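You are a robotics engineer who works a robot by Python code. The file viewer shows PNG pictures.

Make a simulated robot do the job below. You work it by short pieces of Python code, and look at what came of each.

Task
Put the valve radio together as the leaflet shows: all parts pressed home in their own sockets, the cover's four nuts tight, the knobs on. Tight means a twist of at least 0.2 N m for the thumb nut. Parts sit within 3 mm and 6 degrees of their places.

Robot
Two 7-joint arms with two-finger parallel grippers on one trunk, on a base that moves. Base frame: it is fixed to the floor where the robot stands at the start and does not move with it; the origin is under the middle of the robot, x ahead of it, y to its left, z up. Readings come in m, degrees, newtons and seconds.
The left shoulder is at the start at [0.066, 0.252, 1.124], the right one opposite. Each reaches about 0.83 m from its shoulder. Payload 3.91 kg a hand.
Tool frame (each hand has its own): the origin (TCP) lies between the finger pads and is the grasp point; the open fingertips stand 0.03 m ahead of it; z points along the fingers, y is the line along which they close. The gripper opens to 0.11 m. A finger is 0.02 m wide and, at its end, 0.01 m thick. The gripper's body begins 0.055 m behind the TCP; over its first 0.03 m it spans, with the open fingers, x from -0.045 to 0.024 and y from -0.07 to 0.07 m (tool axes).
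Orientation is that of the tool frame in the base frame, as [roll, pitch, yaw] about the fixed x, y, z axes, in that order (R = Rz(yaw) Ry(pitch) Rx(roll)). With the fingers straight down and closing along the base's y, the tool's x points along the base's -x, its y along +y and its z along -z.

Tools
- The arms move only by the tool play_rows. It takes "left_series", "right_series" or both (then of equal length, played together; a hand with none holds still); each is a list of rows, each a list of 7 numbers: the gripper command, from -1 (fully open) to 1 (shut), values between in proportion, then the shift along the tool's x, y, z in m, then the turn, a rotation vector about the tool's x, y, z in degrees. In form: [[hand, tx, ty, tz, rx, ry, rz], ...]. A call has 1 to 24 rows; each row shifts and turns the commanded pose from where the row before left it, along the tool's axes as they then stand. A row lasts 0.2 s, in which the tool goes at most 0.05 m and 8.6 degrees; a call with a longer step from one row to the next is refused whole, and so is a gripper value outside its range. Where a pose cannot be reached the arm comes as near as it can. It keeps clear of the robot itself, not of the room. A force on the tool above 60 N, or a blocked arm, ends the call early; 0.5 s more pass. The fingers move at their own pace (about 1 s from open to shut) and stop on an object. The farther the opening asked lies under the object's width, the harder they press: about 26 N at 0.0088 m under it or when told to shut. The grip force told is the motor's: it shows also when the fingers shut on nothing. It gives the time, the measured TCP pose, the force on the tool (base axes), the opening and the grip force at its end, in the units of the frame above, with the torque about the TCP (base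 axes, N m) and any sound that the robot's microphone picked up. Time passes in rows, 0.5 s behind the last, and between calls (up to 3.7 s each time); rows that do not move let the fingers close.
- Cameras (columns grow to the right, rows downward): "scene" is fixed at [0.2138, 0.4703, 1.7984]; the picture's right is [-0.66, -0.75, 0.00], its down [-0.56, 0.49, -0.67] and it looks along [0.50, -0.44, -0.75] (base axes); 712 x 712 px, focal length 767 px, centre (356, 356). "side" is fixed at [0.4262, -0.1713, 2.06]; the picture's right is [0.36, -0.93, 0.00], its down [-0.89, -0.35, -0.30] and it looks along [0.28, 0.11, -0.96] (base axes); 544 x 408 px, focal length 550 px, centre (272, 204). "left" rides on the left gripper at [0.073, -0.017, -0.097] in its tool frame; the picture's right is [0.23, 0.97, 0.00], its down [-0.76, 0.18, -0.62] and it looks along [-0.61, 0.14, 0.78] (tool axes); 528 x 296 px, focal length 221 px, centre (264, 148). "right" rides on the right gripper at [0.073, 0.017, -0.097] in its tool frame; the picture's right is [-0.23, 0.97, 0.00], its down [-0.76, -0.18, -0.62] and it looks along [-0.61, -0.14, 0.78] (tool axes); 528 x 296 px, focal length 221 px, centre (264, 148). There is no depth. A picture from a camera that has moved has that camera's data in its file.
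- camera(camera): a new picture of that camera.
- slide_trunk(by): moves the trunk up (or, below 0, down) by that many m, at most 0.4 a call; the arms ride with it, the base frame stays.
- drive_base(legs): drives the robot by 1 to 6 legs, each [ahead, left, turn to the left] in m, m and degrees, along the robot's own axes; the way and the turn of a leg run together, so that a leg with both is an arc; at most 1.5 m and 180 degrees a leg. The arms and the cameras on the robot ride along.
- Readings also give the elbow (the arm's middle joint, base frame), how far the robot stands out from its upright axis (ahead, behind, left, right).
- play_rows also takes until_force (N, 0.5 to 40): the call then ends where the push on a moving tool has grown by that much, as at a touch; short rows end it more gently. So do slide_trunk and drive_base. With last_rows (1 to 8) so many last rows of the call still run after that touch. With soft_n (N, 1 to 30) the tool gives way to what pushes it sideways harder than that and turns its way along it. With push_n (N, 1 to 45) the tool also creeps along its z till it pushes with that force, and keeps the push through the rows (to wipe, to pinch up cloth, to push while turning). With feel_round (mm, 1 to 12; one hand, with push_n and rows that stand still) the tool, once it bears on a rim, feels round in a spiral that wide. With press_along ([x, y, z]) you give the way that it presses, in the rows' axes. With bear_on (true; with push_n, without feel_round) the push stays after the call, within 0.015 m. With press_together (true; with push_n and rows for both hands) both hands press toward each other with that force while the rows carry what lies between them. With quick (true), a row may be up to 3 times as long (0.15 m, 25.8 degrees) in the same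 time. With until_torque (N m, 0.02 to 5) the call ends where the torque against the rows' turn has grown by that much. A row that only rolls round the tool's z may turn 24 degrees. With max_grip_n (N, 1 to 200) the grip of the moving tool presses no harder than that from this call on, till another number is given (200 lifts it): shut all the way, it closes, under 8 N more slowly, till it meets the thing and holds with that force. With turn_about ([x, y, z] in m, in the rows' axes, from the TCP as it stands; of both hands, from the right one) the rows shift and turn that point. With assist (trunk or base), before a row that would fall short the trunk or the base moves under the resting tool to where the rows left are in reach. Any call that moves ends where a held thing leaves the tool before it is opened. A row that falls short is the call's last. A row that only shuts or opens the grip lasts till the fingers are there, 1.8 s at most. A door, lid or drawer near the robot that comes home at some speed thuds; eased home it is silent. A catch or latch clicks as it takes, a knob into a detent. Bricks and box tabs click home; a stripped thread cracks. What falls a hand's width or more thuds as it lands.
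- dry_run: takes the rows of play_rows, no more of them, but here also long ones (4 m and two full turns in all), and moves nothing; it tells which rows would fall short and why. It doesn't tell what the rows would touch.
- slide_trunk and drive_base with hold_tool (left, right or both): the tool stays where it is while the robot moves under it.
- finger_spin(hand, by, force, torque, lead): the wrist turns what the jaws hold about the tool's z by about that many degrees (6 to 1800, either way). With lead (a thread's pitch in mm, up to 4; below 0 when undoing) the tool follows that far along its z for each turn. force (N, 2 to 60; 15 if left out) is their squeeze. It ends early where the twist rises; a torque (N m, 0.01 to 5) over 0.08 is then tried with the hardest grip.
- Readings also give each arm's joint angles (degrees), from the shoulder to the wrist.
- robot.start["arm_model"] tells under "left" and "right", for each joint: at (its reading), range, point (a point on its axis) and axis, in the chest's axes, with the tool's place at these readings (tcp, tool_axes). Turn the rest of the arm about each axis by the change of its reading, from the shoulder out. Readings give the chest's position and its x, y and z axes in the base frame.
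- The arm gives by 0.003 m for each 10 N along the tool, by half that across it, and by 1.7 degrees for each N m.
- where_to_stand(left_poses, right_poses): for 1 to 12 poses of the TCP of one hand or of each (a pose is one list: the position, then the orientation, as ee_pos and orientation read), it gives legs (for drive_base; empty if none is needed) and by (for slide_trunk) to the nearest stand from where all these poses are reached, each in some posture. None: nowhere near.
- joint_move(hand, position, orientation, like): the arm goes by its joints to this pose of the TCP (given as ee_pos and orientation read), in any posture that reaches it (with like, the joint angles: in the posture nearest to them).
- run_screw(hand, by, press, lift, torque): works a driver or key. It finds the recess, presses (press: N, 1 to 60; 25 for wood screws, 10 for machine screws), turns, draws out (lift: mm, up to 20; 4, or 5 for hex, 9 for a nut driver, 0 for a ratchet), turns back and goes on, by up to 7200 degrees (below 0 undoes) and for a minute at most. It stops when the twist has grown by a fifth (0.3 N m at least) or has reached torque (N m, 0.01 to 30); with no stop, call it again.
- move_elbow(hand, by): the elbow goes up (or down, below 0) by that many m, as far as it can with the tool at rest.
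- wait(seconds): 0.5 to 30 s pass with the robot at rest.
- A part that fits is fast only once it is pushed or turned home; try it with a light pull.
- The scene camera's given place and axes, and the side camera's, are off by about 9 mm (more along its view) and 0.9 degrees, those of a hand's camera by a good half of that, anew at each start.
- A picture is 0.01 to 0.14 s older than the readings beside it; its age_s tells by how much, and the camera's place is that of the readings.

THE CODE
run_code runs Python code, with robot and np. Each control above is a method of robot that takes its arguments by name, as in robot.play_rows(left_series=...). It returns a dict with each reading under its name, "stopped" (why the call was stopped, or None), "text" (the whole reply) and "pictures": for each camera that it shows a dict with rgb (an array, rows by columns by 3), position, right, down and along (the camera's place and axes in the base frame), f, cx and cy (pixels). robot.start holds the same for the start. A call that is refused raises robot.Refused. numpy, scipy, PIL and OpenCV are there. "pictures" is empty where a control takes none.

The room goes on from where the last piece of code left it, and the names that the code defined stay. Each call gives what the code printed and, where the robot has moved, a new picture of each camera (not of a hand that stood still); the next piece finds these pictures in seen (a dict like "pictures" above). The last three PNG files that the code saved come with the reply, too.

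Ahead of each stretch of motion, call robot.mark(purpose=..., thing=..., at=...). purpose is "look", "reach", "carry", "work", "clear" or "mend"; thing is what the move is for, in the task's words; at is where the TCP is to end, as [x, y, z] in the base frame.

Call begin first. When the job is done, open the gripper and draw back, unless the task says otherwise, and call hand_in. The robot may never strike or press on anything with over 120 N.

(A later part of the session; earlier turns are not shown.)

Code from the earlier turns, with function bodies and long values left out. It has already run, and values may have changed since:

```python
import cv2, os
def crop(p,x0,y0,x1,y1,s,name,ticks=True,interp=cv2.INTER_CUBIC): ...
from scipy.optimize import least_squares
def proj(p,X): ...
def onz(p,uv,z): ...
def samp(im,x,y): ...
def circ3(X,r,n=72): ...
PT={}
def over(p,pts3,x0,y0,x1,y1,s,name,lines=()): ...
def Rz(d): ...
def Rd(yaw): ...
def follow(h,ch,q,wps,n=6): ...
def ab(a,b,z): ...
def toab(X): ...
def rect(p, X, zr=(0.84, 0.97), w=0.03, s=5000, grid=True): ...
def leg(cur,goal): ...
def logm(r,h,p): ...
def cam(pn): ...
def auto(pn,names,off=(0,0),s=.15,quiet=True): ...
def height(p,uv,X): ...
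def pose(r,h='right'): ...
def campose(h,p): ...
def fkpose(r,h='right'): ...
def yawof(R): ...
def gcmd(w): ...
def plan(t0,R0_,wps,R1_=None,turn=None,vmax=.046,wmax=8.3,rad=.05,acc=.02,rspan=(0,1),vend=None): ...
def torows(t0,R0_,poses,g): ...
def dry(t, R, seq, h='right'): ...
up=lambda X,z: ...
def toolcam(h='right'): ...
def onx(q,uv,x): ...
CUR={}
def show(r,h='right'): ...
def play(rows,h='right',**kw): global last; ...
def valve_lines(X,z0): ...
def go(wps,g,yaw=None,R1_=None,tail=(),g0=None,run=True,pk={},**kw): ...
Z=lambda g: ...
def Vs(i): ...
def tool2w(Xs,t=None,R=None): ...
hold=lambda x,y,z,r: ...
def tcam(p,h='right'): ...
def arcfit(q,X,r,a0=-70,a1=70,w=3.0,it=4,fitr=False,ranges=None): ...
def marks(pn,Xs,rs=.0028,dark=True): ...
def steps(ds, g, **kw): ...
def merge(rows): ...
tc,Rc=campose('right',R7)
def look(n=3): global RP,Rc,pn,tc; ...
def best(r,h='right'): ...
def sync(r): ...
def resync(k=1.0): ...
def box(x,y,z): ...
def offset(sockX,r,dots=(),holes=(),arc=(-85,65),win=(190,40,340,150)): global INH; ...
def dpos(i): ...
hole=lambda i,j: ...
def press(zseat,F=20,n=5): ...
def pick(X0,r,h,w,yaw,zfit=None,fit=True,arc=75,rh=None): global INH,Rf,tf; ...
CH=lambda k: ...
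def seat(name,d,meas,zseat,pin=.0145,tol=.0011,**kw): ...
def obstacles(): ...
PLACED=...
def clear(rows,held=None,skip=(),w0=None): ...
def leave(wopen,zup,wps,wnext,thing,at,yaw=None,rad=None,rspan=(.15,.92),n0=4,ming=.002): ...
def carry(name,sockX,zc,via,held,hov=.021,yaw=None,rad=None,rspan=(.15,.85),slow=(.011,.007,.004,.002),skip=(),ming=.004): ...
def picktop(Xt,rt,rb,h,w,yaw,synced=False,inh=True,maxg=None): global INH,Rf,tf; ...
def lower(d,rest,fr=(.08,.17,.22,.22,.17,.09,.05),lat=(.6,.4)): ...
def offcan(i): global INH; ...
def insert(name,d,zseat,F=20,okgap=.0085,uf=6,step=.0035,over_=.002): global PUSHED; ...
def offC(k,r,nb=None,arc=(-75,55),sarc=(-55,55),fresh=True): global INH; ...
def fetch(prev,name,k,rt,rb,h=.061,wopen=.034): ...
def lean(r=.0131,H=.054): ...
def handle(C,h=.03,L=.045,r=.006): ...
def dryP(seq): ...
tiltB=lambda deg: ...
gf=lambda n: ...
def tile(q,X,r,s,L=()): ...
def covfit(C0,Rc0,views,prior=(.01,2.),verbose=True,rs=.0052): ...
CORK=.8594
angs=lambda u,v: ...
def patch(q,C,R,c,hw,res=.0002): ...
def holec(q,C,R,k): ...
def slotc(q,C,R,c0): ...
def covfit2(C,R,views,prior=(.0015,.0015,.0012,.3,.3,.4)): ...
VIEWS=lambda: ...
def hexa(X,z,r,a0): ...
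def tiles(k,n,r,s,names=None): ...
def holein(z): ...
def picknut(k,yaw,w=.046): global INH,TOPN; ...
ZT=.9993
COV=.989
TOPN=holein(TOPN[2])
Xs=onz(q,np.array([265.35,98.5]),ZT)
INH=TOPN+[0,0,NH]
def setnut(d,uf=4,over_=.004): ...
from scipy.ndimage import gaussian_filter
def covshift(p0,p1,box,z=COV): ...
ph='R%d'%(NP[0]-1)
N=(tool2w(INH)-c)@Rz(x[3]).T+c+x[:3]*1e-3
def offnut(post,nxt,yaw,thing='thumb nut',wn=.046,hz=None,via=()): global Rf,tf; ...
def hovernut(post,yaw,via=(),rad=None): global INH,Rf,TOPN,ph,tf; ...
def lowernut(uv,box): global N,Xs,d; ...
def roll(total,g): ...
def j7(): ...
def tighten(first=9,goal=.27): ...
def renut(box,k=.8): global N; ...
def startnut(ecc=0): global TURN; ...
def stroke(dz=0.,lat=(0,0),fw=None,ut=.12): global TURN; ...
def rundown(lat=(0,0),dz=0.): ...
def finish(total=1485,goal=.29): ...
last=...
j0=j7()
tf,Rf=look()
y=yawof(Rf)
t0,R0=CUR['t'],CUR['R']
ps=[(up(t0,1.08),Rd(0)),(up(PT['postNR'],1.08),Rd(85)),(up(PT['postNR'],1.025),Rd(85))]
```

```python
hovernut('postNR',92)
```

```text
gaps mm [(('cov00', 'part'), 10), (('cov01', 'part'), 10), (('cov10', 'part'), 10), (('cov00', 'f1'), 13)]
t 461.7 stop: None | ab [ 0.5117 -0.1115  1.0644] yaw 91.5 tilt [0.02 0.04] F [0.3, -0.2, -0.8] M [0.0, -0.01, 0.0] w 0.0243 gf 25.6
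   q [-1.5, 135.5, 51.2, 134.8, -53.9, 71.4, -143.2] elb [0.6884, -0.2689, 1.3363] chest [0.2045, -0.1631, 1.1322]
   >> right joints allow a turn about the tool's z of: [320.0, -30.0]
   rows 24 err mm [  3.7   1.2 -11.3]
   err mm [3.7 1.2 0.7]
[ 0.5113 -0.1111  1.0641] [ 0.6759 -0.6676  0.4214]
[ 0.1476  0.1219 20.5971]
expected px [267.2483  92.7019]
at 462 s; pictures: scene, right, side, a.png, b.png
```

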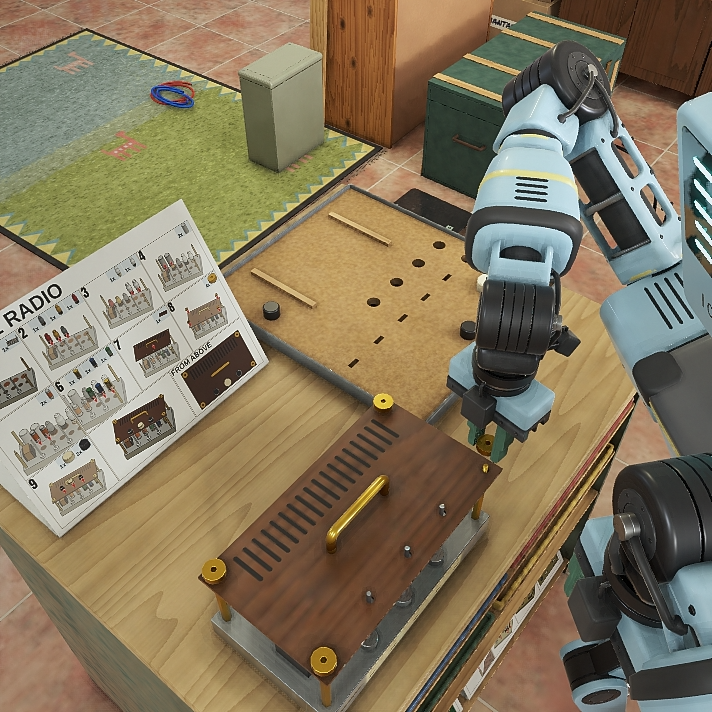

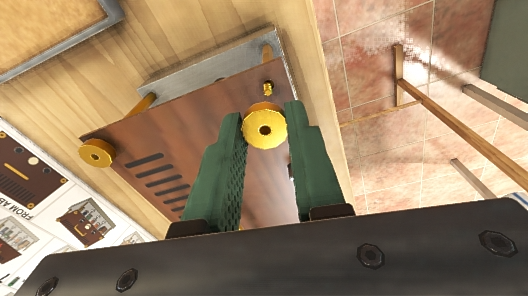

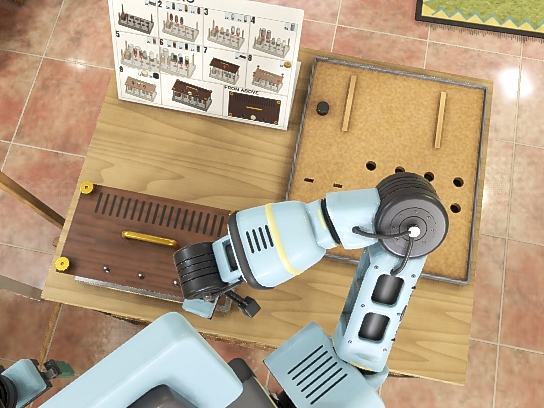

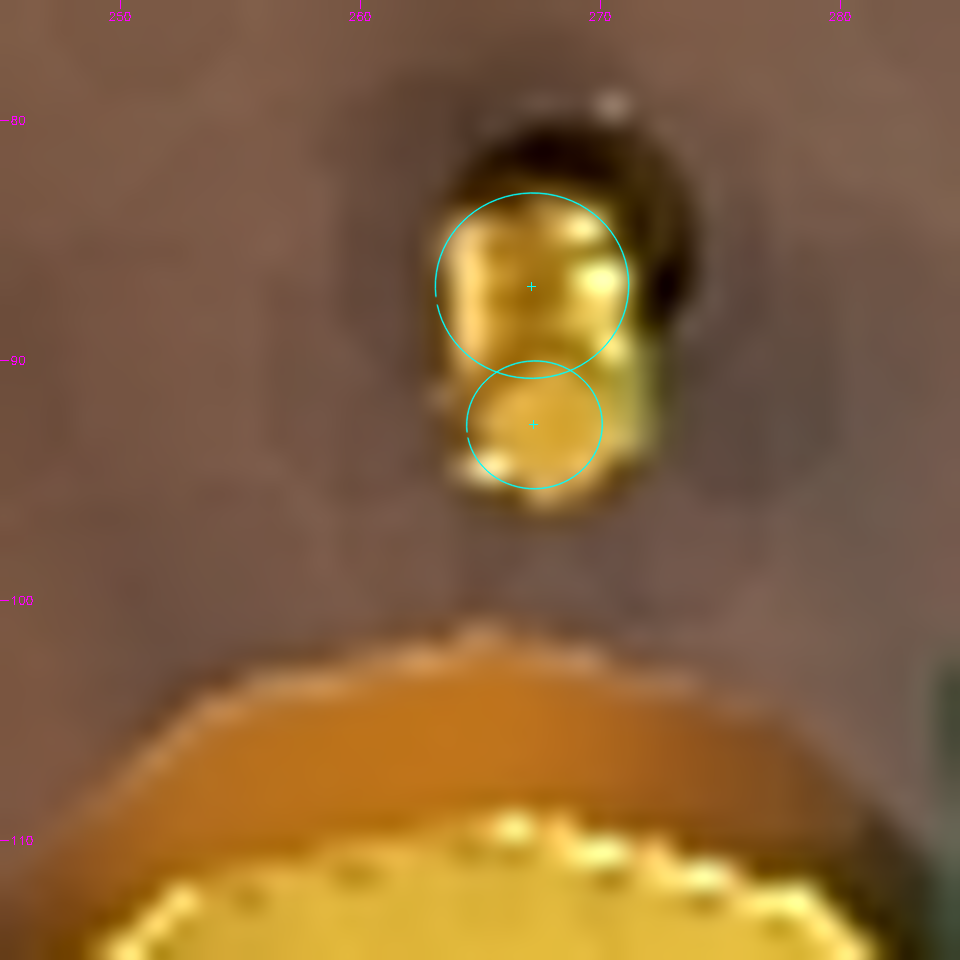

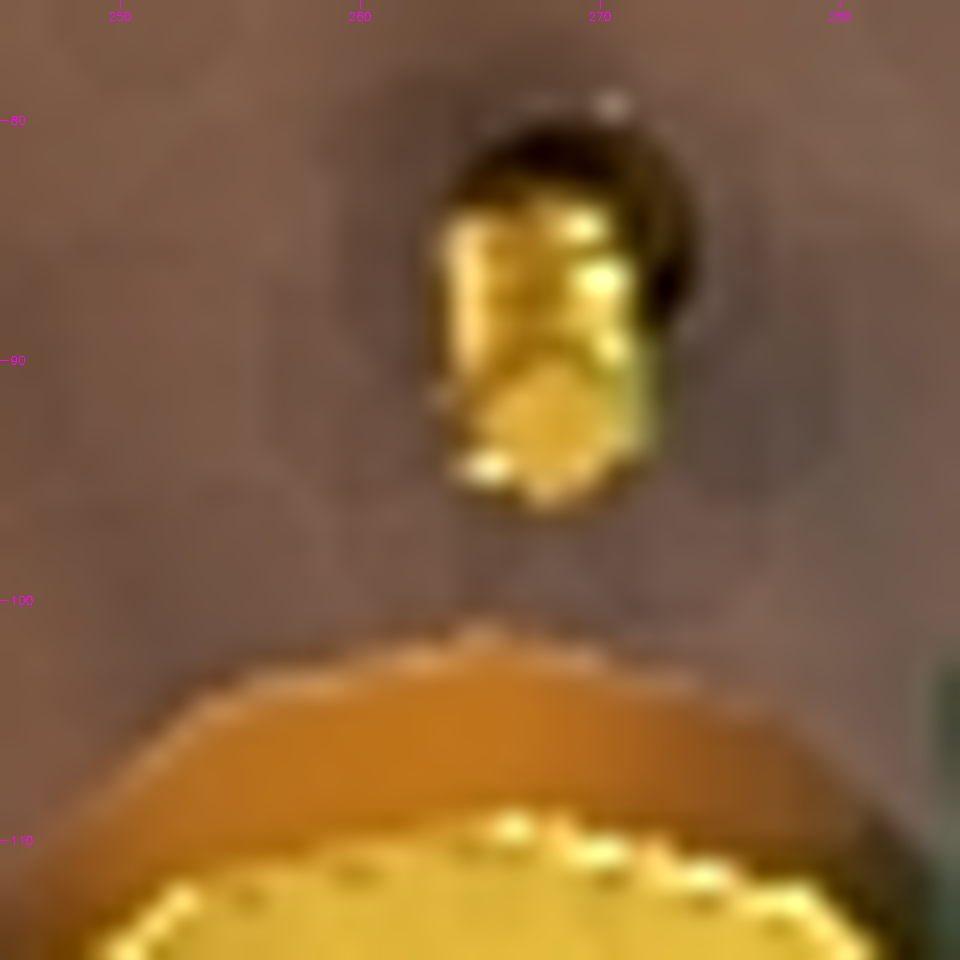

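```python
MASK=np.ones((296,528),np.uint8);cv2.fillPoly(MASK,[np.array([(158,232),(200,146),(218,110),(240,96),(290,94),(312,96),(326,122),(358,201),(528,194),(528,296),(5,296),(40,250)])],0)
def covshift(p0,p1,box,z=COV):
    q0,q1=dict(cam(p0)),dict(cam(p1))
    a,b=np.meshgrid(np.arange(box[0],box[1],.0006),np.arange(box[2],box[3],.0006));X=np.stack([ab(x,y,z) for x,y in zip(a.ravel(),b.ravel())])
    def okm(q):
        u=proj(q,X);ok=(u[:,0]>4)&(u[:,0]<524)&(u[:,1]>4)&(u[:,1]<292)
        return (ok&(MASK[np.clip(u[:,1],0,295).astype(int),np.clip(u[:,0],0,527).astype(int)]>0)).reshape(a.shape)
    okb=gaussian_filter((okm(q0)&okm(q1)).astype(float),2)>.98;W=okb.astype(float);ok=gaussian_filter(W,2)>.98
    def im(q,X):
        u=proj(q,X);v=samp(q['rgb'],u[:,0],u[:,1]).astype(float);g=np.log(v[:,0]+5).reshape(a.shape)
        return gaussian_filter(g,1.2)-gaussian_filter(g*W,8)/(gaussian_filter(W,8)+1e-6)
    g0=im(q0,X);c=q1['position']
    def f(x): return (im(q1,(X-c-x[:3]*1e-3)@Rz(x[3])+c)-g0)[ok]
    # the tool's turn and height change little: keep them near the readings
    F=lambda x:np.r_[f(x),x[3]*2,x[2]*.3]
    o=least_squares(F,[0,0,0,0],x_scale=1,jac=lambda x:np.stack([(F(x+e)-F(x-e))/.2 for e in np.eye(4)*.1],1),loss='soft_l1',f_scale=.05)
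    print('shift',toab(o.x[:3]),'yaw',round(o.x[3],2),'n',ok.sum(),'rms',np.std(o.fun).round(3),np.std(g0[ok]).round(3))
    return o.x
def recheck(box):
    global N
    look();x=covshift(ph,pn,box,COV+dz0);c=cam(pn)['position'];N=(tool2w(INH)-c)@Rz(x[3]).T+c+x[:3]*1e-3
    print('part-stud mm',toab(N-Xs)*1e3);return Xs-N
def nearstud(uv,zt,thing,gap=.003):
    global Xs,dz0
    dz0=tc[2]-tf[2];Xs=onz(cam(pn),np.array(uv),zt+dz0);d=Xs-tool2w(INH);print('stud',toab(Xs),'offset mm',toab(d)*1e3)
    robot.mark(purpose='carry',thing=thing,at=[float(x) for x in CUR['t']+d]);dz=d[2]+gap
    return steps([[d[0]*.4,d[1]*.4,dz*.25],[d[0]*.4,d[1]*.4,dz*.35],[d[0]*.2,d[1]*.2,dz*.25],[0,0,dz*.15]],1)
r=nearstud([267.8,92.9],ZT,'thumb nut');BOX=(.595,.652,-.126,-.05);e=recheck(BOX)
```

```text
stud [ 0.5078 -0.1125  0.9989] offset mm [ -2.6946  -1.9136 -31.3962]
t 462.8 stop: None | ab [ 0.508  -0.1138  1.0365] yaw 91.6 tilt [-0.01  0.15] F [0.4, -0.1, -0.7] M [0.0, 0.01, 0.01] w 0.0243 gf 26.1
   q [-3.9, 136.2, 49.1, 137.7, -58.1, 67.3, -140.5] elb [0.6901, -0.2635, 1.3298] chest [0.2047, -0.163, 1.1321]
   >> right joints allow a turn about the tool's z of: [320.0, -40.0]
shift [-1.0349 -0.3395 -0.0936] yaw -0.03 n 10444 rms 0.006 0.147
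part-stud mm [-0.4331 -0.6801  3.6843]
at 463 s; pictures: scene, right, side
```

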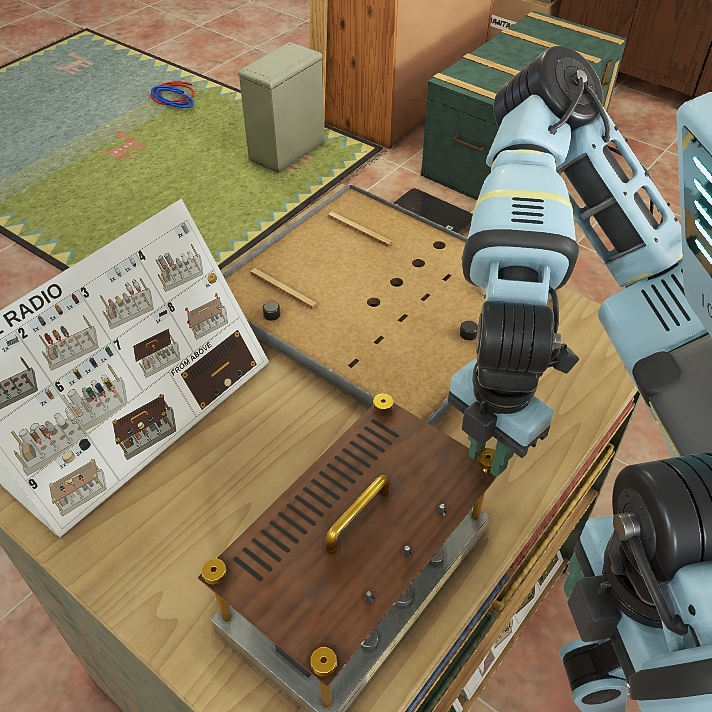

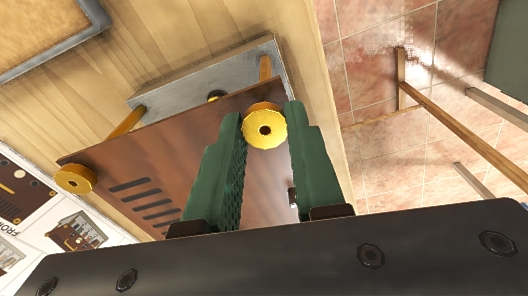

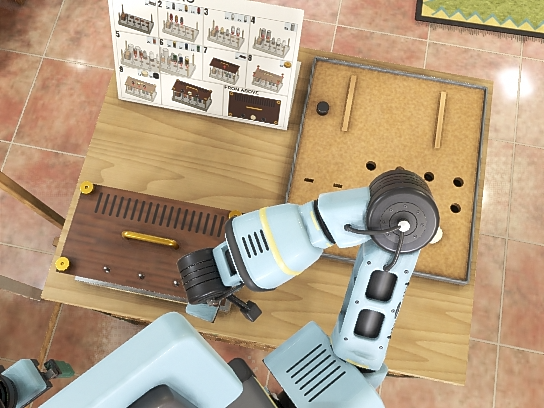

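```python
e=e*[.7,.7,1]
r=steps([[e[0]*.6,e[1]*.6,-.001],[e[0]*.4,e[1]*.4,-.002]]+[[0,0,-.003]]*3,1,until_force=4)
e=recheck(BOX)
if e[2]>.004:
    print(robot.dry_run(right_series=roll(162-j7(),1))['text'])
    r=startnut()
```

```text
t 464.5 stop: stopped in row 5 (right hand): the force on the tool changed by as much as was asked; the commanded pose now lies on the row's line, as far along as the tool got | ab [ 0.5078 -0.113   1.0266] yaw 91.5 tilt [-0.02  0.07] F [-0.5, 0.2, 0.1] M [0.01, 0.02, -0.01] w 0.0243 gf 25.8
   q [-4.9, 136.6, 48.2, 138.3, -59.8, 65.8, -139.6] elb [0.6906, -0.2569, 1.3277] chest [0.2046, -0.163, 1.1321]
   >> right joints allow a turn about the tool's z of: [320.0, -40.0]
   >> stopped in row 5 (right hand): the force on the tool changed by as much as was asked; the commanded pose now lies on the row's line, as far along as the tool got
shift [-0.3662  0.8237 -0.1496] yaw -0.02 n 10366 rms 0.007 0.147
part-stud mm [-0.4794 -0.1966 -5.2559]
every row is in reach
t 468.7 stop: None | ab [ 0.5075 -0.1123  1.0257] yaw 149.9 tilt [0.04 0.01] F [-2.1, -1.9, 2.9] M [-0.03, -0.01, 0.04] w 0.0243 gf 25.5
   q [7.0, 147.8, 33.6, 138.2, -50.1, 52.9, 151.8] elb [0.6337, -0.2552, 1.3867] chest [0.2043, -0.1634, 1.1322]
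   >> right joints allow a turn about the tool's z of: [20.0, -340.0]
turned 291.4 nut bottom z 0.9920010001736964 hole [ 0.2209  0.0778 20.5971]
at 469 s; pictures: scene, right, side
```

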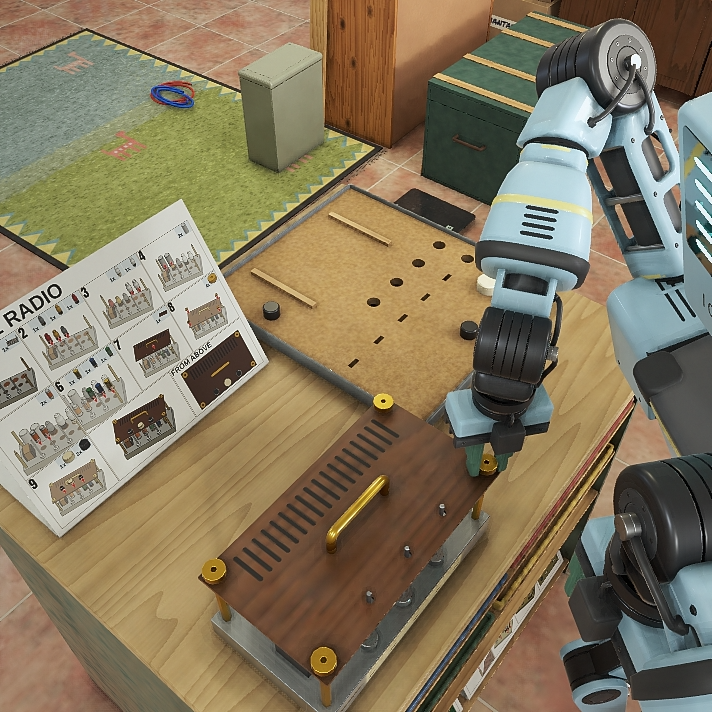

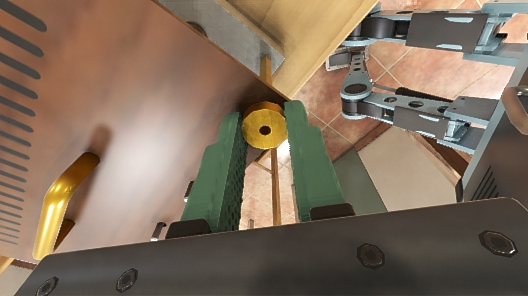

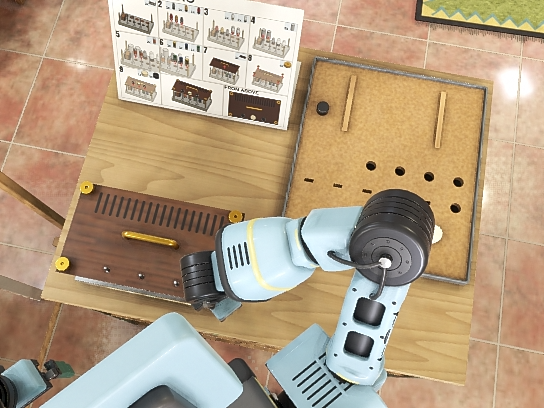

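```python
TURN=301.6
def stroke(dz=0.,lat=(0,0),fw=None,ut=.12,span=322):
    global TURN
    Rm=pose(last)[1];F=np.array(last['right_wrist_force']);F[2]=0
    e=(Rm.T@F*.00012 if np.linalg.norm(F)>2 else np.zeros(3))+np.r_[lat,0]
    gO=gcmd(.035);rows=roll(-span,gO)
    rows[0][1:4]=[float(e[0]),float(e[1]),dz]
    dd=robot.dry_run(right_series=rows)['text']
    if not dd.startswith('every'): print(dd);return None
    r=play([Z(gO)]+rows+[Z(gcmd(.0155))])
    if r['stopped']: return r
    y0=yawof(pose(last)[1]);r=play(roll(span,gcmd(.0155)) if fw is None else fw,until_torque=ut);TURN+=(y0-yawof(pose(last)[1]))%360
    t,_=look(2);print('turned',round(TURN),'tcp',toab(t),'hole',holein(TOPN[2])*1e3);return r
for i in range(3):
    r=stroke()
    if r is None or r['stopped'] or abs(r['right_moment'][2])>.11 or np.linalg.norm(r['right_wrist_force'])>7: break
crop(RP,215,80,315,170,10,'a.png')
```

```text
t 473.7 stop: None | ab [ 0.5088 -0.1122  1.0256] yaw 112.1 tilt [-0.02 -0.19] F [0.3, 0.6, 0.6] M [-0.01, 0.02, 0.04] w 0.0249 gf 24.9
   q [-34.1, 127.0, 79.7, 138.5, -69.7, 85.6, -150.0] elb [0.7421, -0.239, 1.2271] chest [0.2049, -0.163, 1.1352]
   >> right joints allow a turn about the tool's z of: [340.0, -20.0]
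t 477.8 stop: None | ab [ 0.5081 -0.1128  1.024 ] yaw 149.8 tilt [-0.05 -0.23] F [-0.6, -0.3, -4.6] M [0.04, 0.03, 0.01] w 0.0249 gf 24.9
   q [-0.8, 139.8, 43.0, 138.5, -57.5, 61.3, 159.5] elb [0.6763, -0.2555, 1.3481] chest [0.2062, -0.1626, 1.1319]
   >> right joints allow a turn about the tool's z of: [20.0, -340.0]
turned 624 tcp [ 0.5081 -0.1128  1.0241] hole [-0.3679 -0.1324 20.5971]
t 482.9 stop: None | ab [ 0.5086 -0.1134  1.0271] yaw 112.2 tilt [-0.27 -0.06] F [-0.5, -0.2, 3.6] M [0.01, 0.01, -0.02] w 0.025 gf 23.7
   q [-34.5, 126.8, 81.5, 138.2, -68.8, 86.9, -150.2] elb [0.7479, -0.2366, 1.2198] chest [0.2056, -0.1626, 1.1329]
   >> right joints allow a turn about the tool's z of: [340.0, -20.0]
t 486.5 stop: None | ab [ 0.5084 -0.1136  1.0263] yaw 150.1 tilt [0.23 0.07] F [1.5, -0.7, 4.8] M [-0.04, -0.02, 0.04] w 0.025 gf 23.9
   q [-1.2, 139.5, 43.7, 138.4, -58.0, 61.9, 159.8] elb [0.677, -0.2557, 1.3465] chest [0.2057, -0.1644, 1.1332]
   >> right joints allow a turn about the tool's z of: [20.0, -340.0]
turned 946 tcp [ 0.5085 -0.1136  1.0255] hole [ 0.7437  0.2624 20.5971]
t 491.4 stop: None | ab [ 0.5083 -0.1135  1.0253] yaw 112.1 tilt [-0.17 -0.16] F [-0.5, -0.3, 0.0] M [-0.03, -0.01, 0.03] w 0.025 gf 25.1
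   q [-35.9, 126.9, 81.4, 138.4, -70.0, 86.7, -149.8] elb [0.7485, -0.2348, 1.2228] chest [0.2049, -0.1645, 1.135]
   >> right joints allow a turn about the tool's z of: [340.0, -20.0]
t 495.0 stop: None | ab [ 0.5082 -0.1138  1.0246] yaw 149.9 tilt [0.06 0.07] F [-1.7, -3.0, -0.2] M [0.09, 0.04, 0.07] w 0.0247 gf 25.1
   q [-2.0, 139.4, 43.6, 138.4, -58.5, 61.8, 160.2] elb [0.6794, -0.2536, 1.3439] chest [0.2046, -0.1649, 1.1352]
   >> right joints allow a turn about the tool's z of: [20.0, -340.0]
turned 1268 tcp [ 0.508  -0.1136  1.0244] hole [ 0.2067  0.2178 20.5971]
at 495 s; pictures: scene, side, a.png
```

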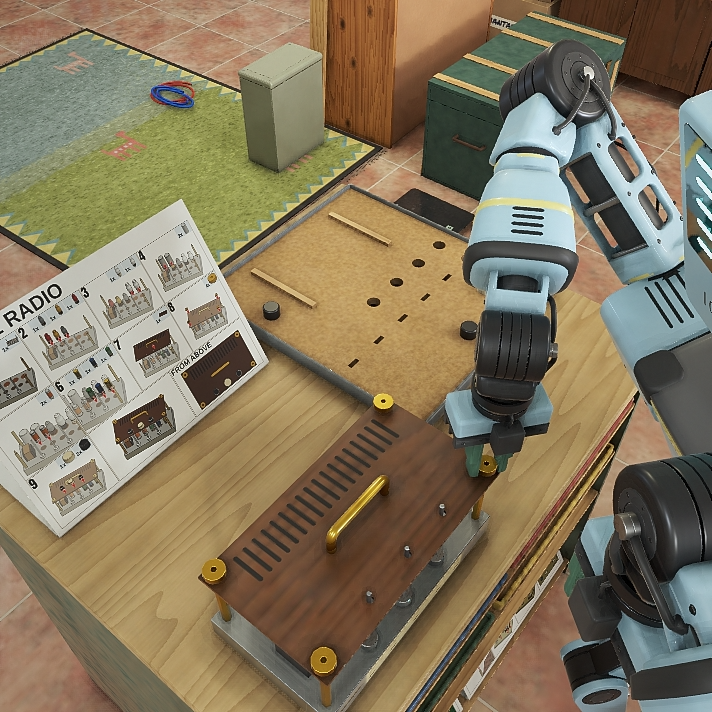

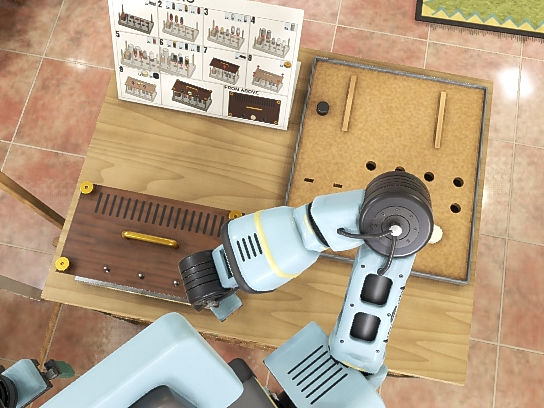

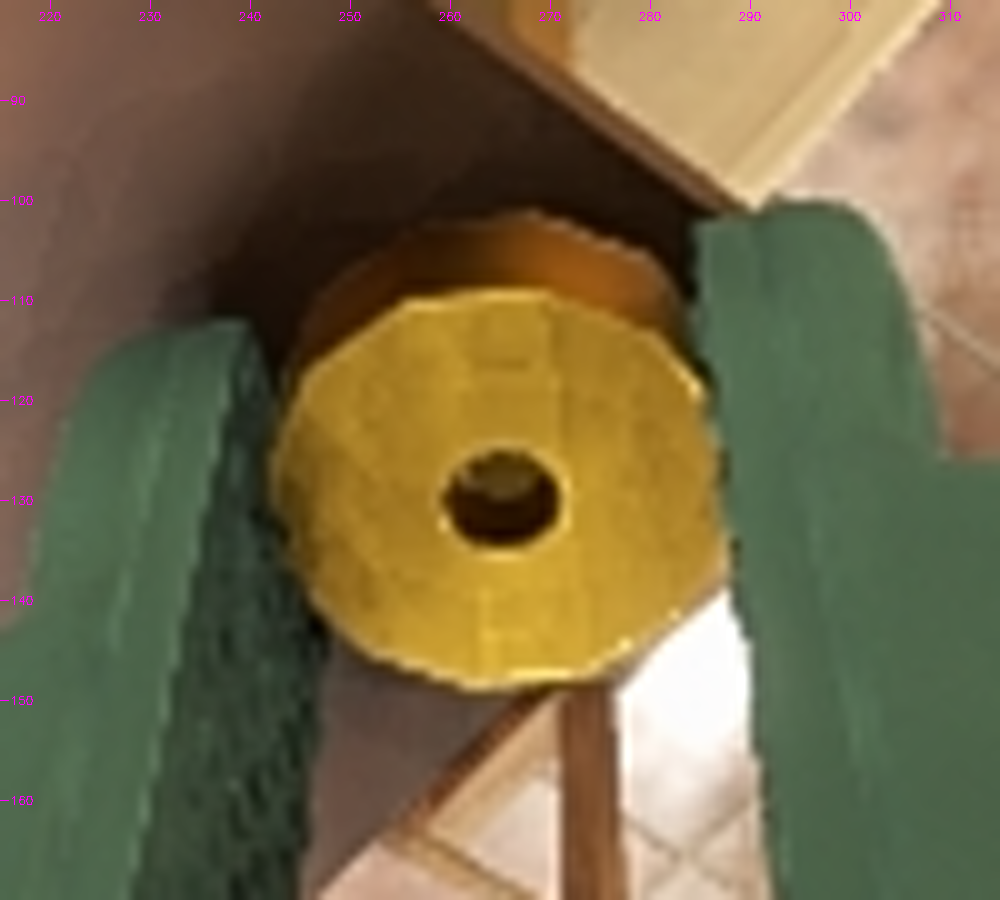

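```python
w=[8,18,24,24,24,24,24,20,16,11,9,8,7,7]+[6]*10
r=stroke(dz=.0005,fw=[[1,0,0,0,0,0,a] for a in w],ut=.34)
if r['stopped']:
    r=play([[1,0,0,0,0,0,3.5]]*2)
t,_=look(2);print('tcp',toab(t),'hole',holein(TOPN[2])*1e3);crop(RP,215,80,315,170,10,'a.png')
```

```text
t 499.5 stop: None | ab [ 0.5084 -0.1137  1.0256] yaw 112.1 tilt [-0.24 -0.12] F [0.4, 0.1, 0.0] M [-0.01, 0.04, 0.05] w 0.0246 gf 23.2
   q [-34.9, 126.7, 81.6, 138.5, -69.2, 86.9, -149.9] elb [0.7471, -0.2368, 1.2216] chest [0.2049, -0.163, 1.1325]
   >> right joints allow a turn about the tool's z of: [340.0, -20.0]
t 506.3 stop: None | ab [ 0.5082 -0.1138  1.0252] yaw -171.3 tilt [0.12 0.24] F [0.5, -0.1, 0.7] M [0.04, -0.02, 0.25] w 0.0247 gf 23.5
   q [-6.7, 135.9, 49.6, 138.6, -61.4, 66.7, 124.6] elb [0.6969, -0.2546, 1.322] chest [0.2049, -0.1638, 1.1344]
   >> right joints allow a turn about the tool's z of: [50.0, -310.0]
turned 1552 tcp [ 0.5081 -0.1132  1.0248] hole [ 0.8003  0.3254 20.5971]
tcp [ 0.5081 -0.1132  1.0248] hole [ 0.8042  0.3225 20.5971]
at 506 s; pictures: scene, right, side, a.png
```

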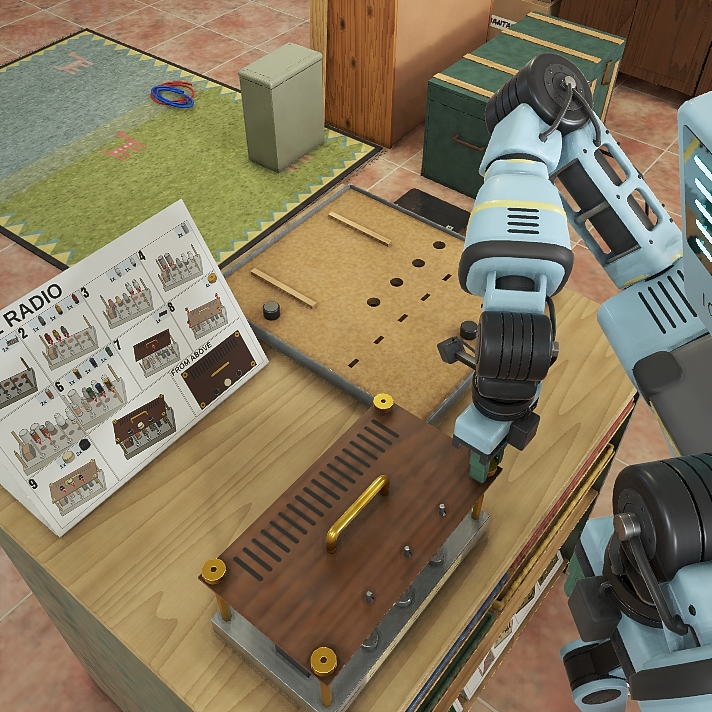

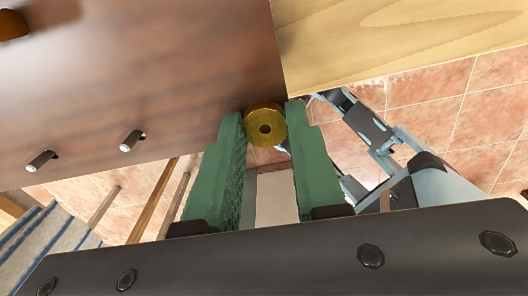

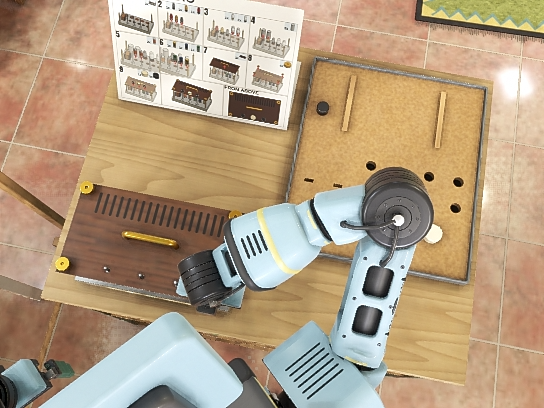

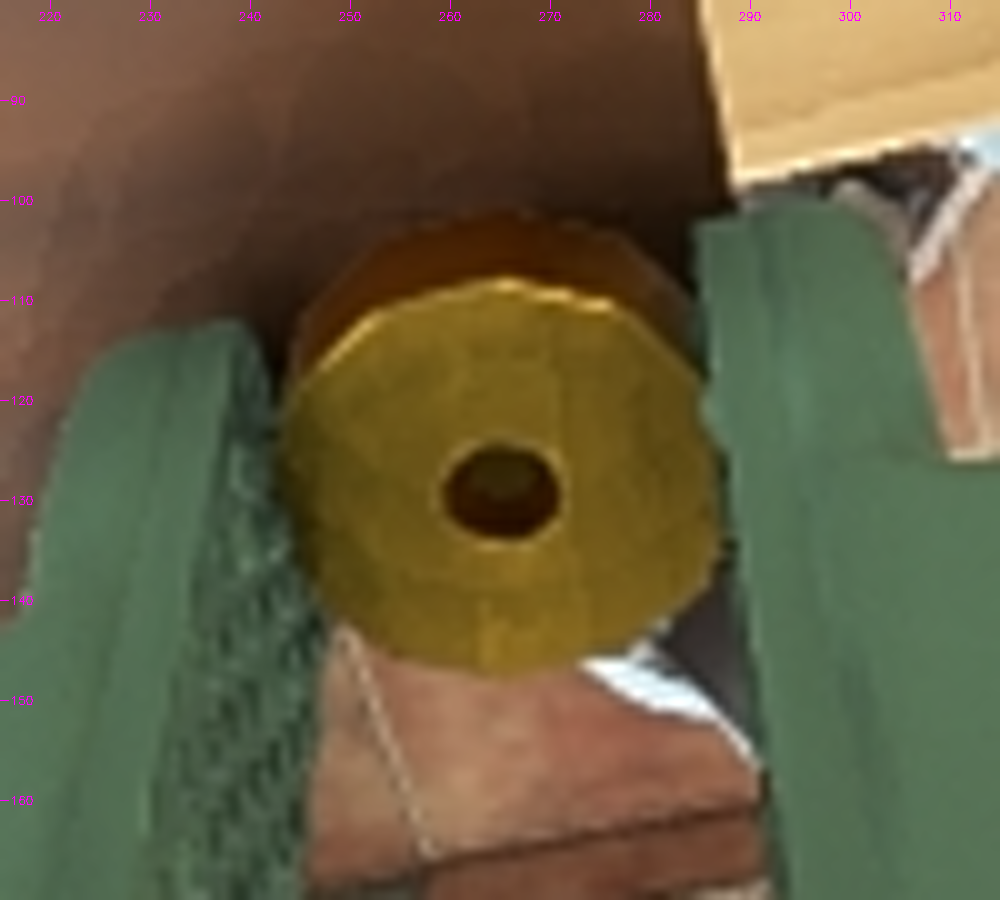

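```python
r=play([[1,0,0,0,0,0,a] for a in(4,6,6,4)]);look(2);crop(RP,215,80,315,170,10,'a.png')
```

```text
t 507.4 stop: None | ab [ 0.5072 -0.1139  1.024 ] yaw 168.0 tilt [ 0.26 -0.21] F [-0.1, 1.4, 1.1] M [-0.06, -0.02, 0.14] w 0.0251 gf 23.9
   q [-4.2, 137.1, 47.0, 138.7, -59.9, 64.4, 143.8] elb [0.6912, -0.2549, 1.3318] chest [0.2054, -0.1638, 1.1326]
   >> right joints allow a turn about the tool's z of: [30.0, -330.0]
at 507 s; pictures: scene, right, side, a.png
```

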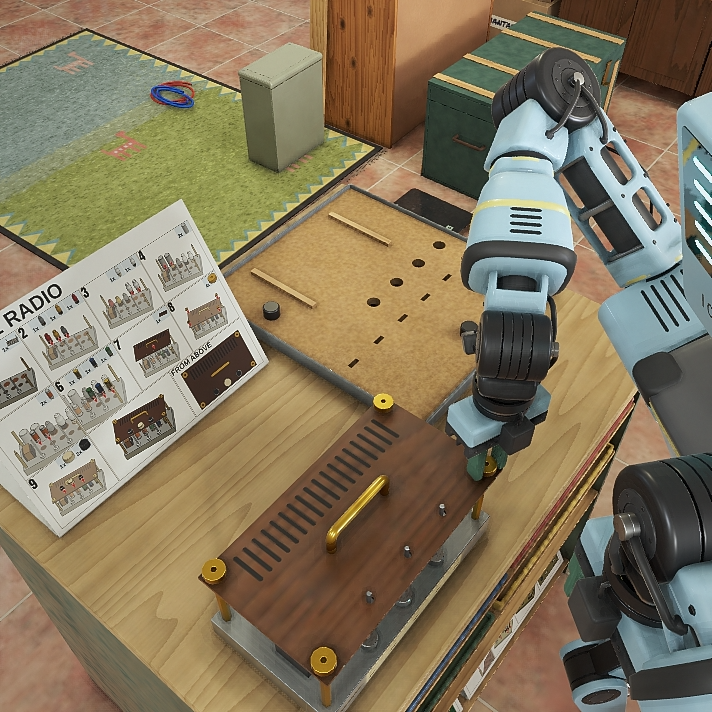

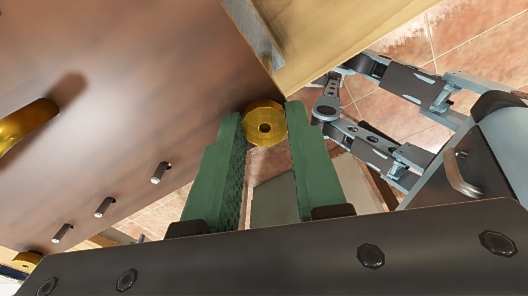

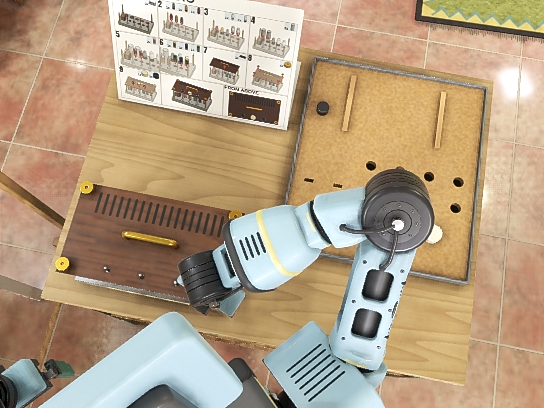

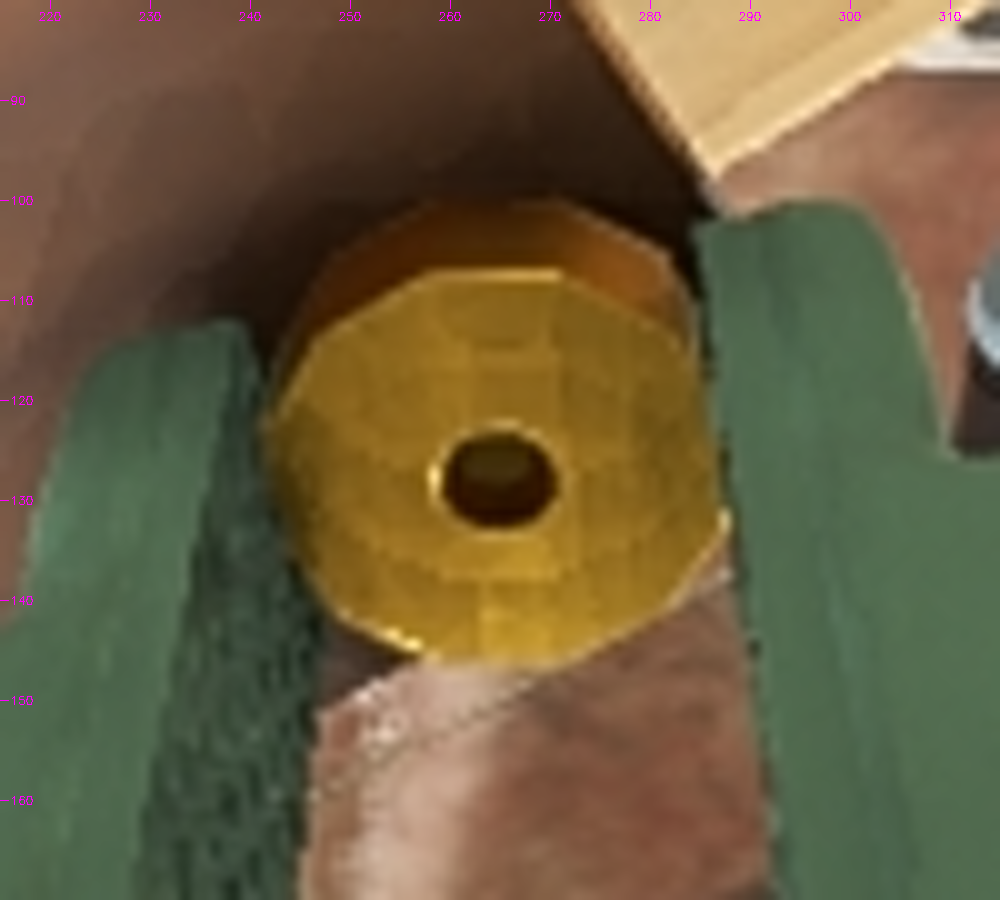

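```python
last=robot.wait(seconds=.5);print('before',last['right_moment'])
j0=j7();r=play([[1,0,0,0,0,0,2]]*11,until_torque=.17);print(j7()-j0)
look(2);crop(RP,215,80,315,170,10,'a.png')
```

```text
before [-0.02, 0.02, 0.06]
t 510.1 stop: stopped in row 8 (right hand): the torque grew by the amount asked; the commanded pose is now the measured one | ab [ 0.5086 -0.1133  1.0246] yaw 153.9 tilt [ 0.31 -0.2 ] F [0.1, -0.1, -0.4] M [-0.02, 0.02, -0.04] w 0.0246 gf 23.0
   q [-2.7, 138.3, 44.9, 138.7, -59.3, 62.7, 157.0] elb [0.6866, -0.2554, 1.3405] chest [0.2056, -0.1638, 1.1349]
   >> right joints allow a turn about the tool's z of: [20.0, -340.0]
   >> stopped in row 8 (right hand): the torque grew by the amount asked; the commanded pose is now the measured one
13.199999999999989
at 510 s; pictures: scene, right, side, a.png
```

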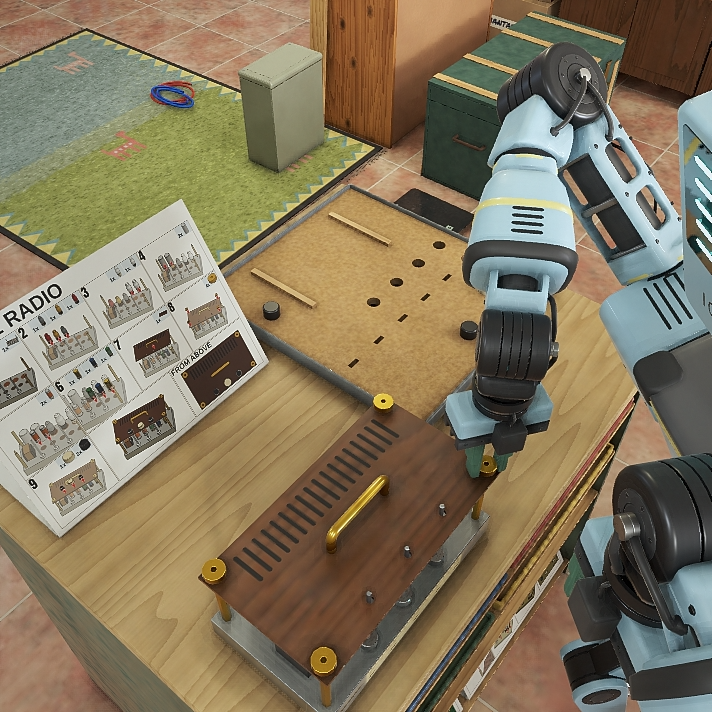

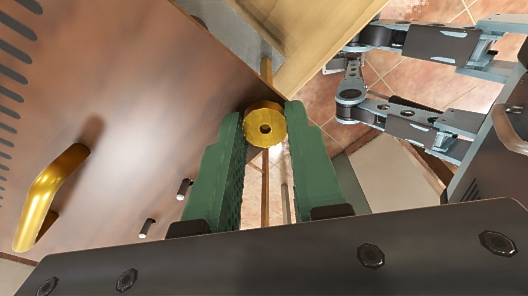

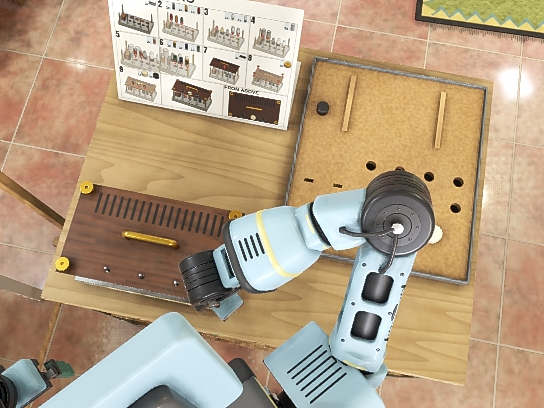

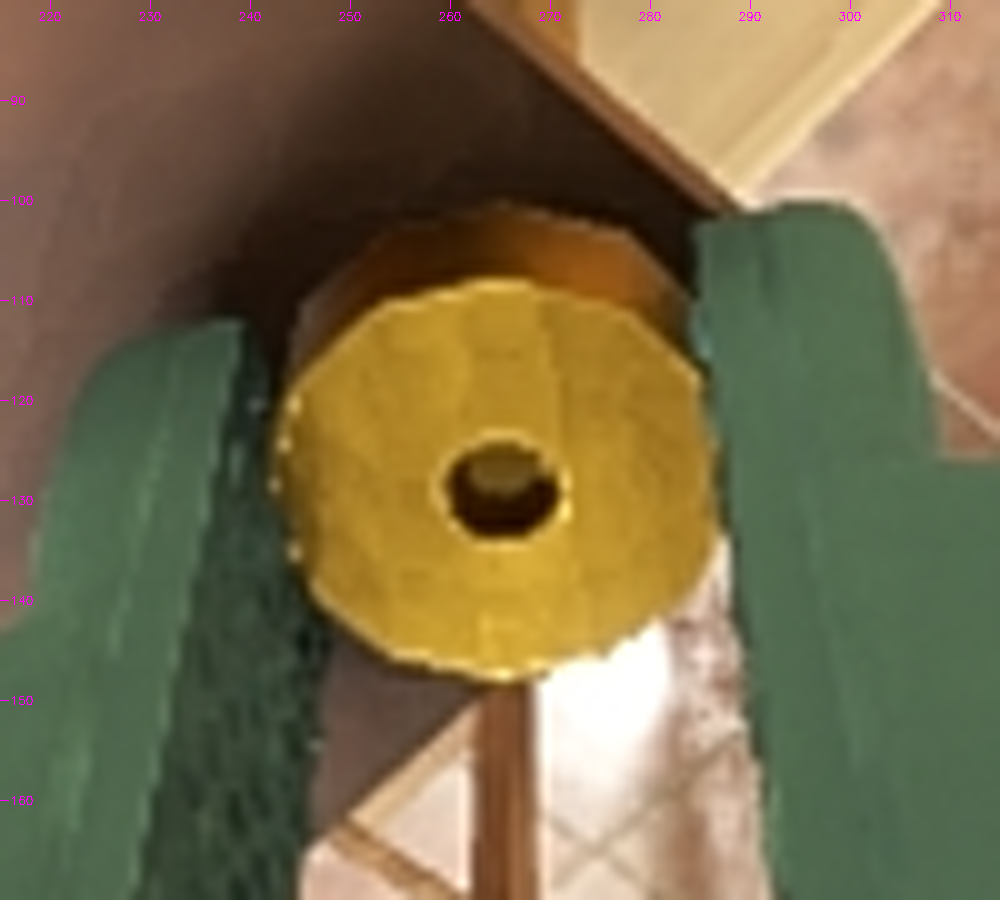

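```python
tf,Rf=look();CUR['t']=tf;CUR['R']=Rf;CUR['yaw']=yawof(Rf)-360;print(CUR['yaw'])
PLACED['npostNR']=(PT['postNR'],.013,1.0025)
HK=.035;X=PT['blackA'];YK=-125
r=leave(.036,1.06,[up(X,1.04),up(X,CORK+HK+.04)],.05,('thumb nut','black knob'),up(X,CORK+HK),yaw=YK,rad=[.025,.09],ming=.002)
if r is not None:
    tf=resync(.7);q=cam(pn);over(q,[X],225,60,305,140,12,'a.png',[circ3(X,.0125),circ3(up(X,CORK),.0145)]);crop(RP,225,60,305,140,12,'b.png')
```

```text
-206.13043608190821
   gaps mm [(('npostNR', 'f1'), 5), (('npostNR', 'f-1'), 5), (('cov10', 'f-1'), 10), (('cov00', 'f-1'), 10)]
t 510.6 stop: None | ab [ 0.5086 -0.1133  1.0247] yaw 153.9 tilt [ 0.31 -0.2 ] F [0.8, -0.4, -0.1] M [-0.01, 0.0, -0.01] w 0.0357 gf 0.1
   q [-2.7, 138.3, 44.9, 138.7, -59.3, 62.7, 157.0] elb [0.6866, -0.2554, 1.3405] chest [0.2056, -0.1638, 1.1349]
   >> right joints allow a turn about the tool's z of: [20.0, -340.0]
t 514.7 stop: None | ab [ 0.7152 -0.4158  0.9355] yaw -124.9 tilt [0.2  0.14] F [-0.1, 0.6, 0.1] M [0.0, -0.02, 0.01] w 0.0498 gf 0.1
   q [-44.9, 59.6, 79.3, 125.5, -94.4, 98.6, 9.3] elb [0.619, -0.5492, 1.0776] chest [0.2044, -0.1628, 1.1385]
   >> right joints allow a turn about the tool's z of: [160.0, -180.0]
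   rows 14 err mm [0.7 1.  1.1]
at 515 s; pictures: scene, right, side, a.png, b.png
```

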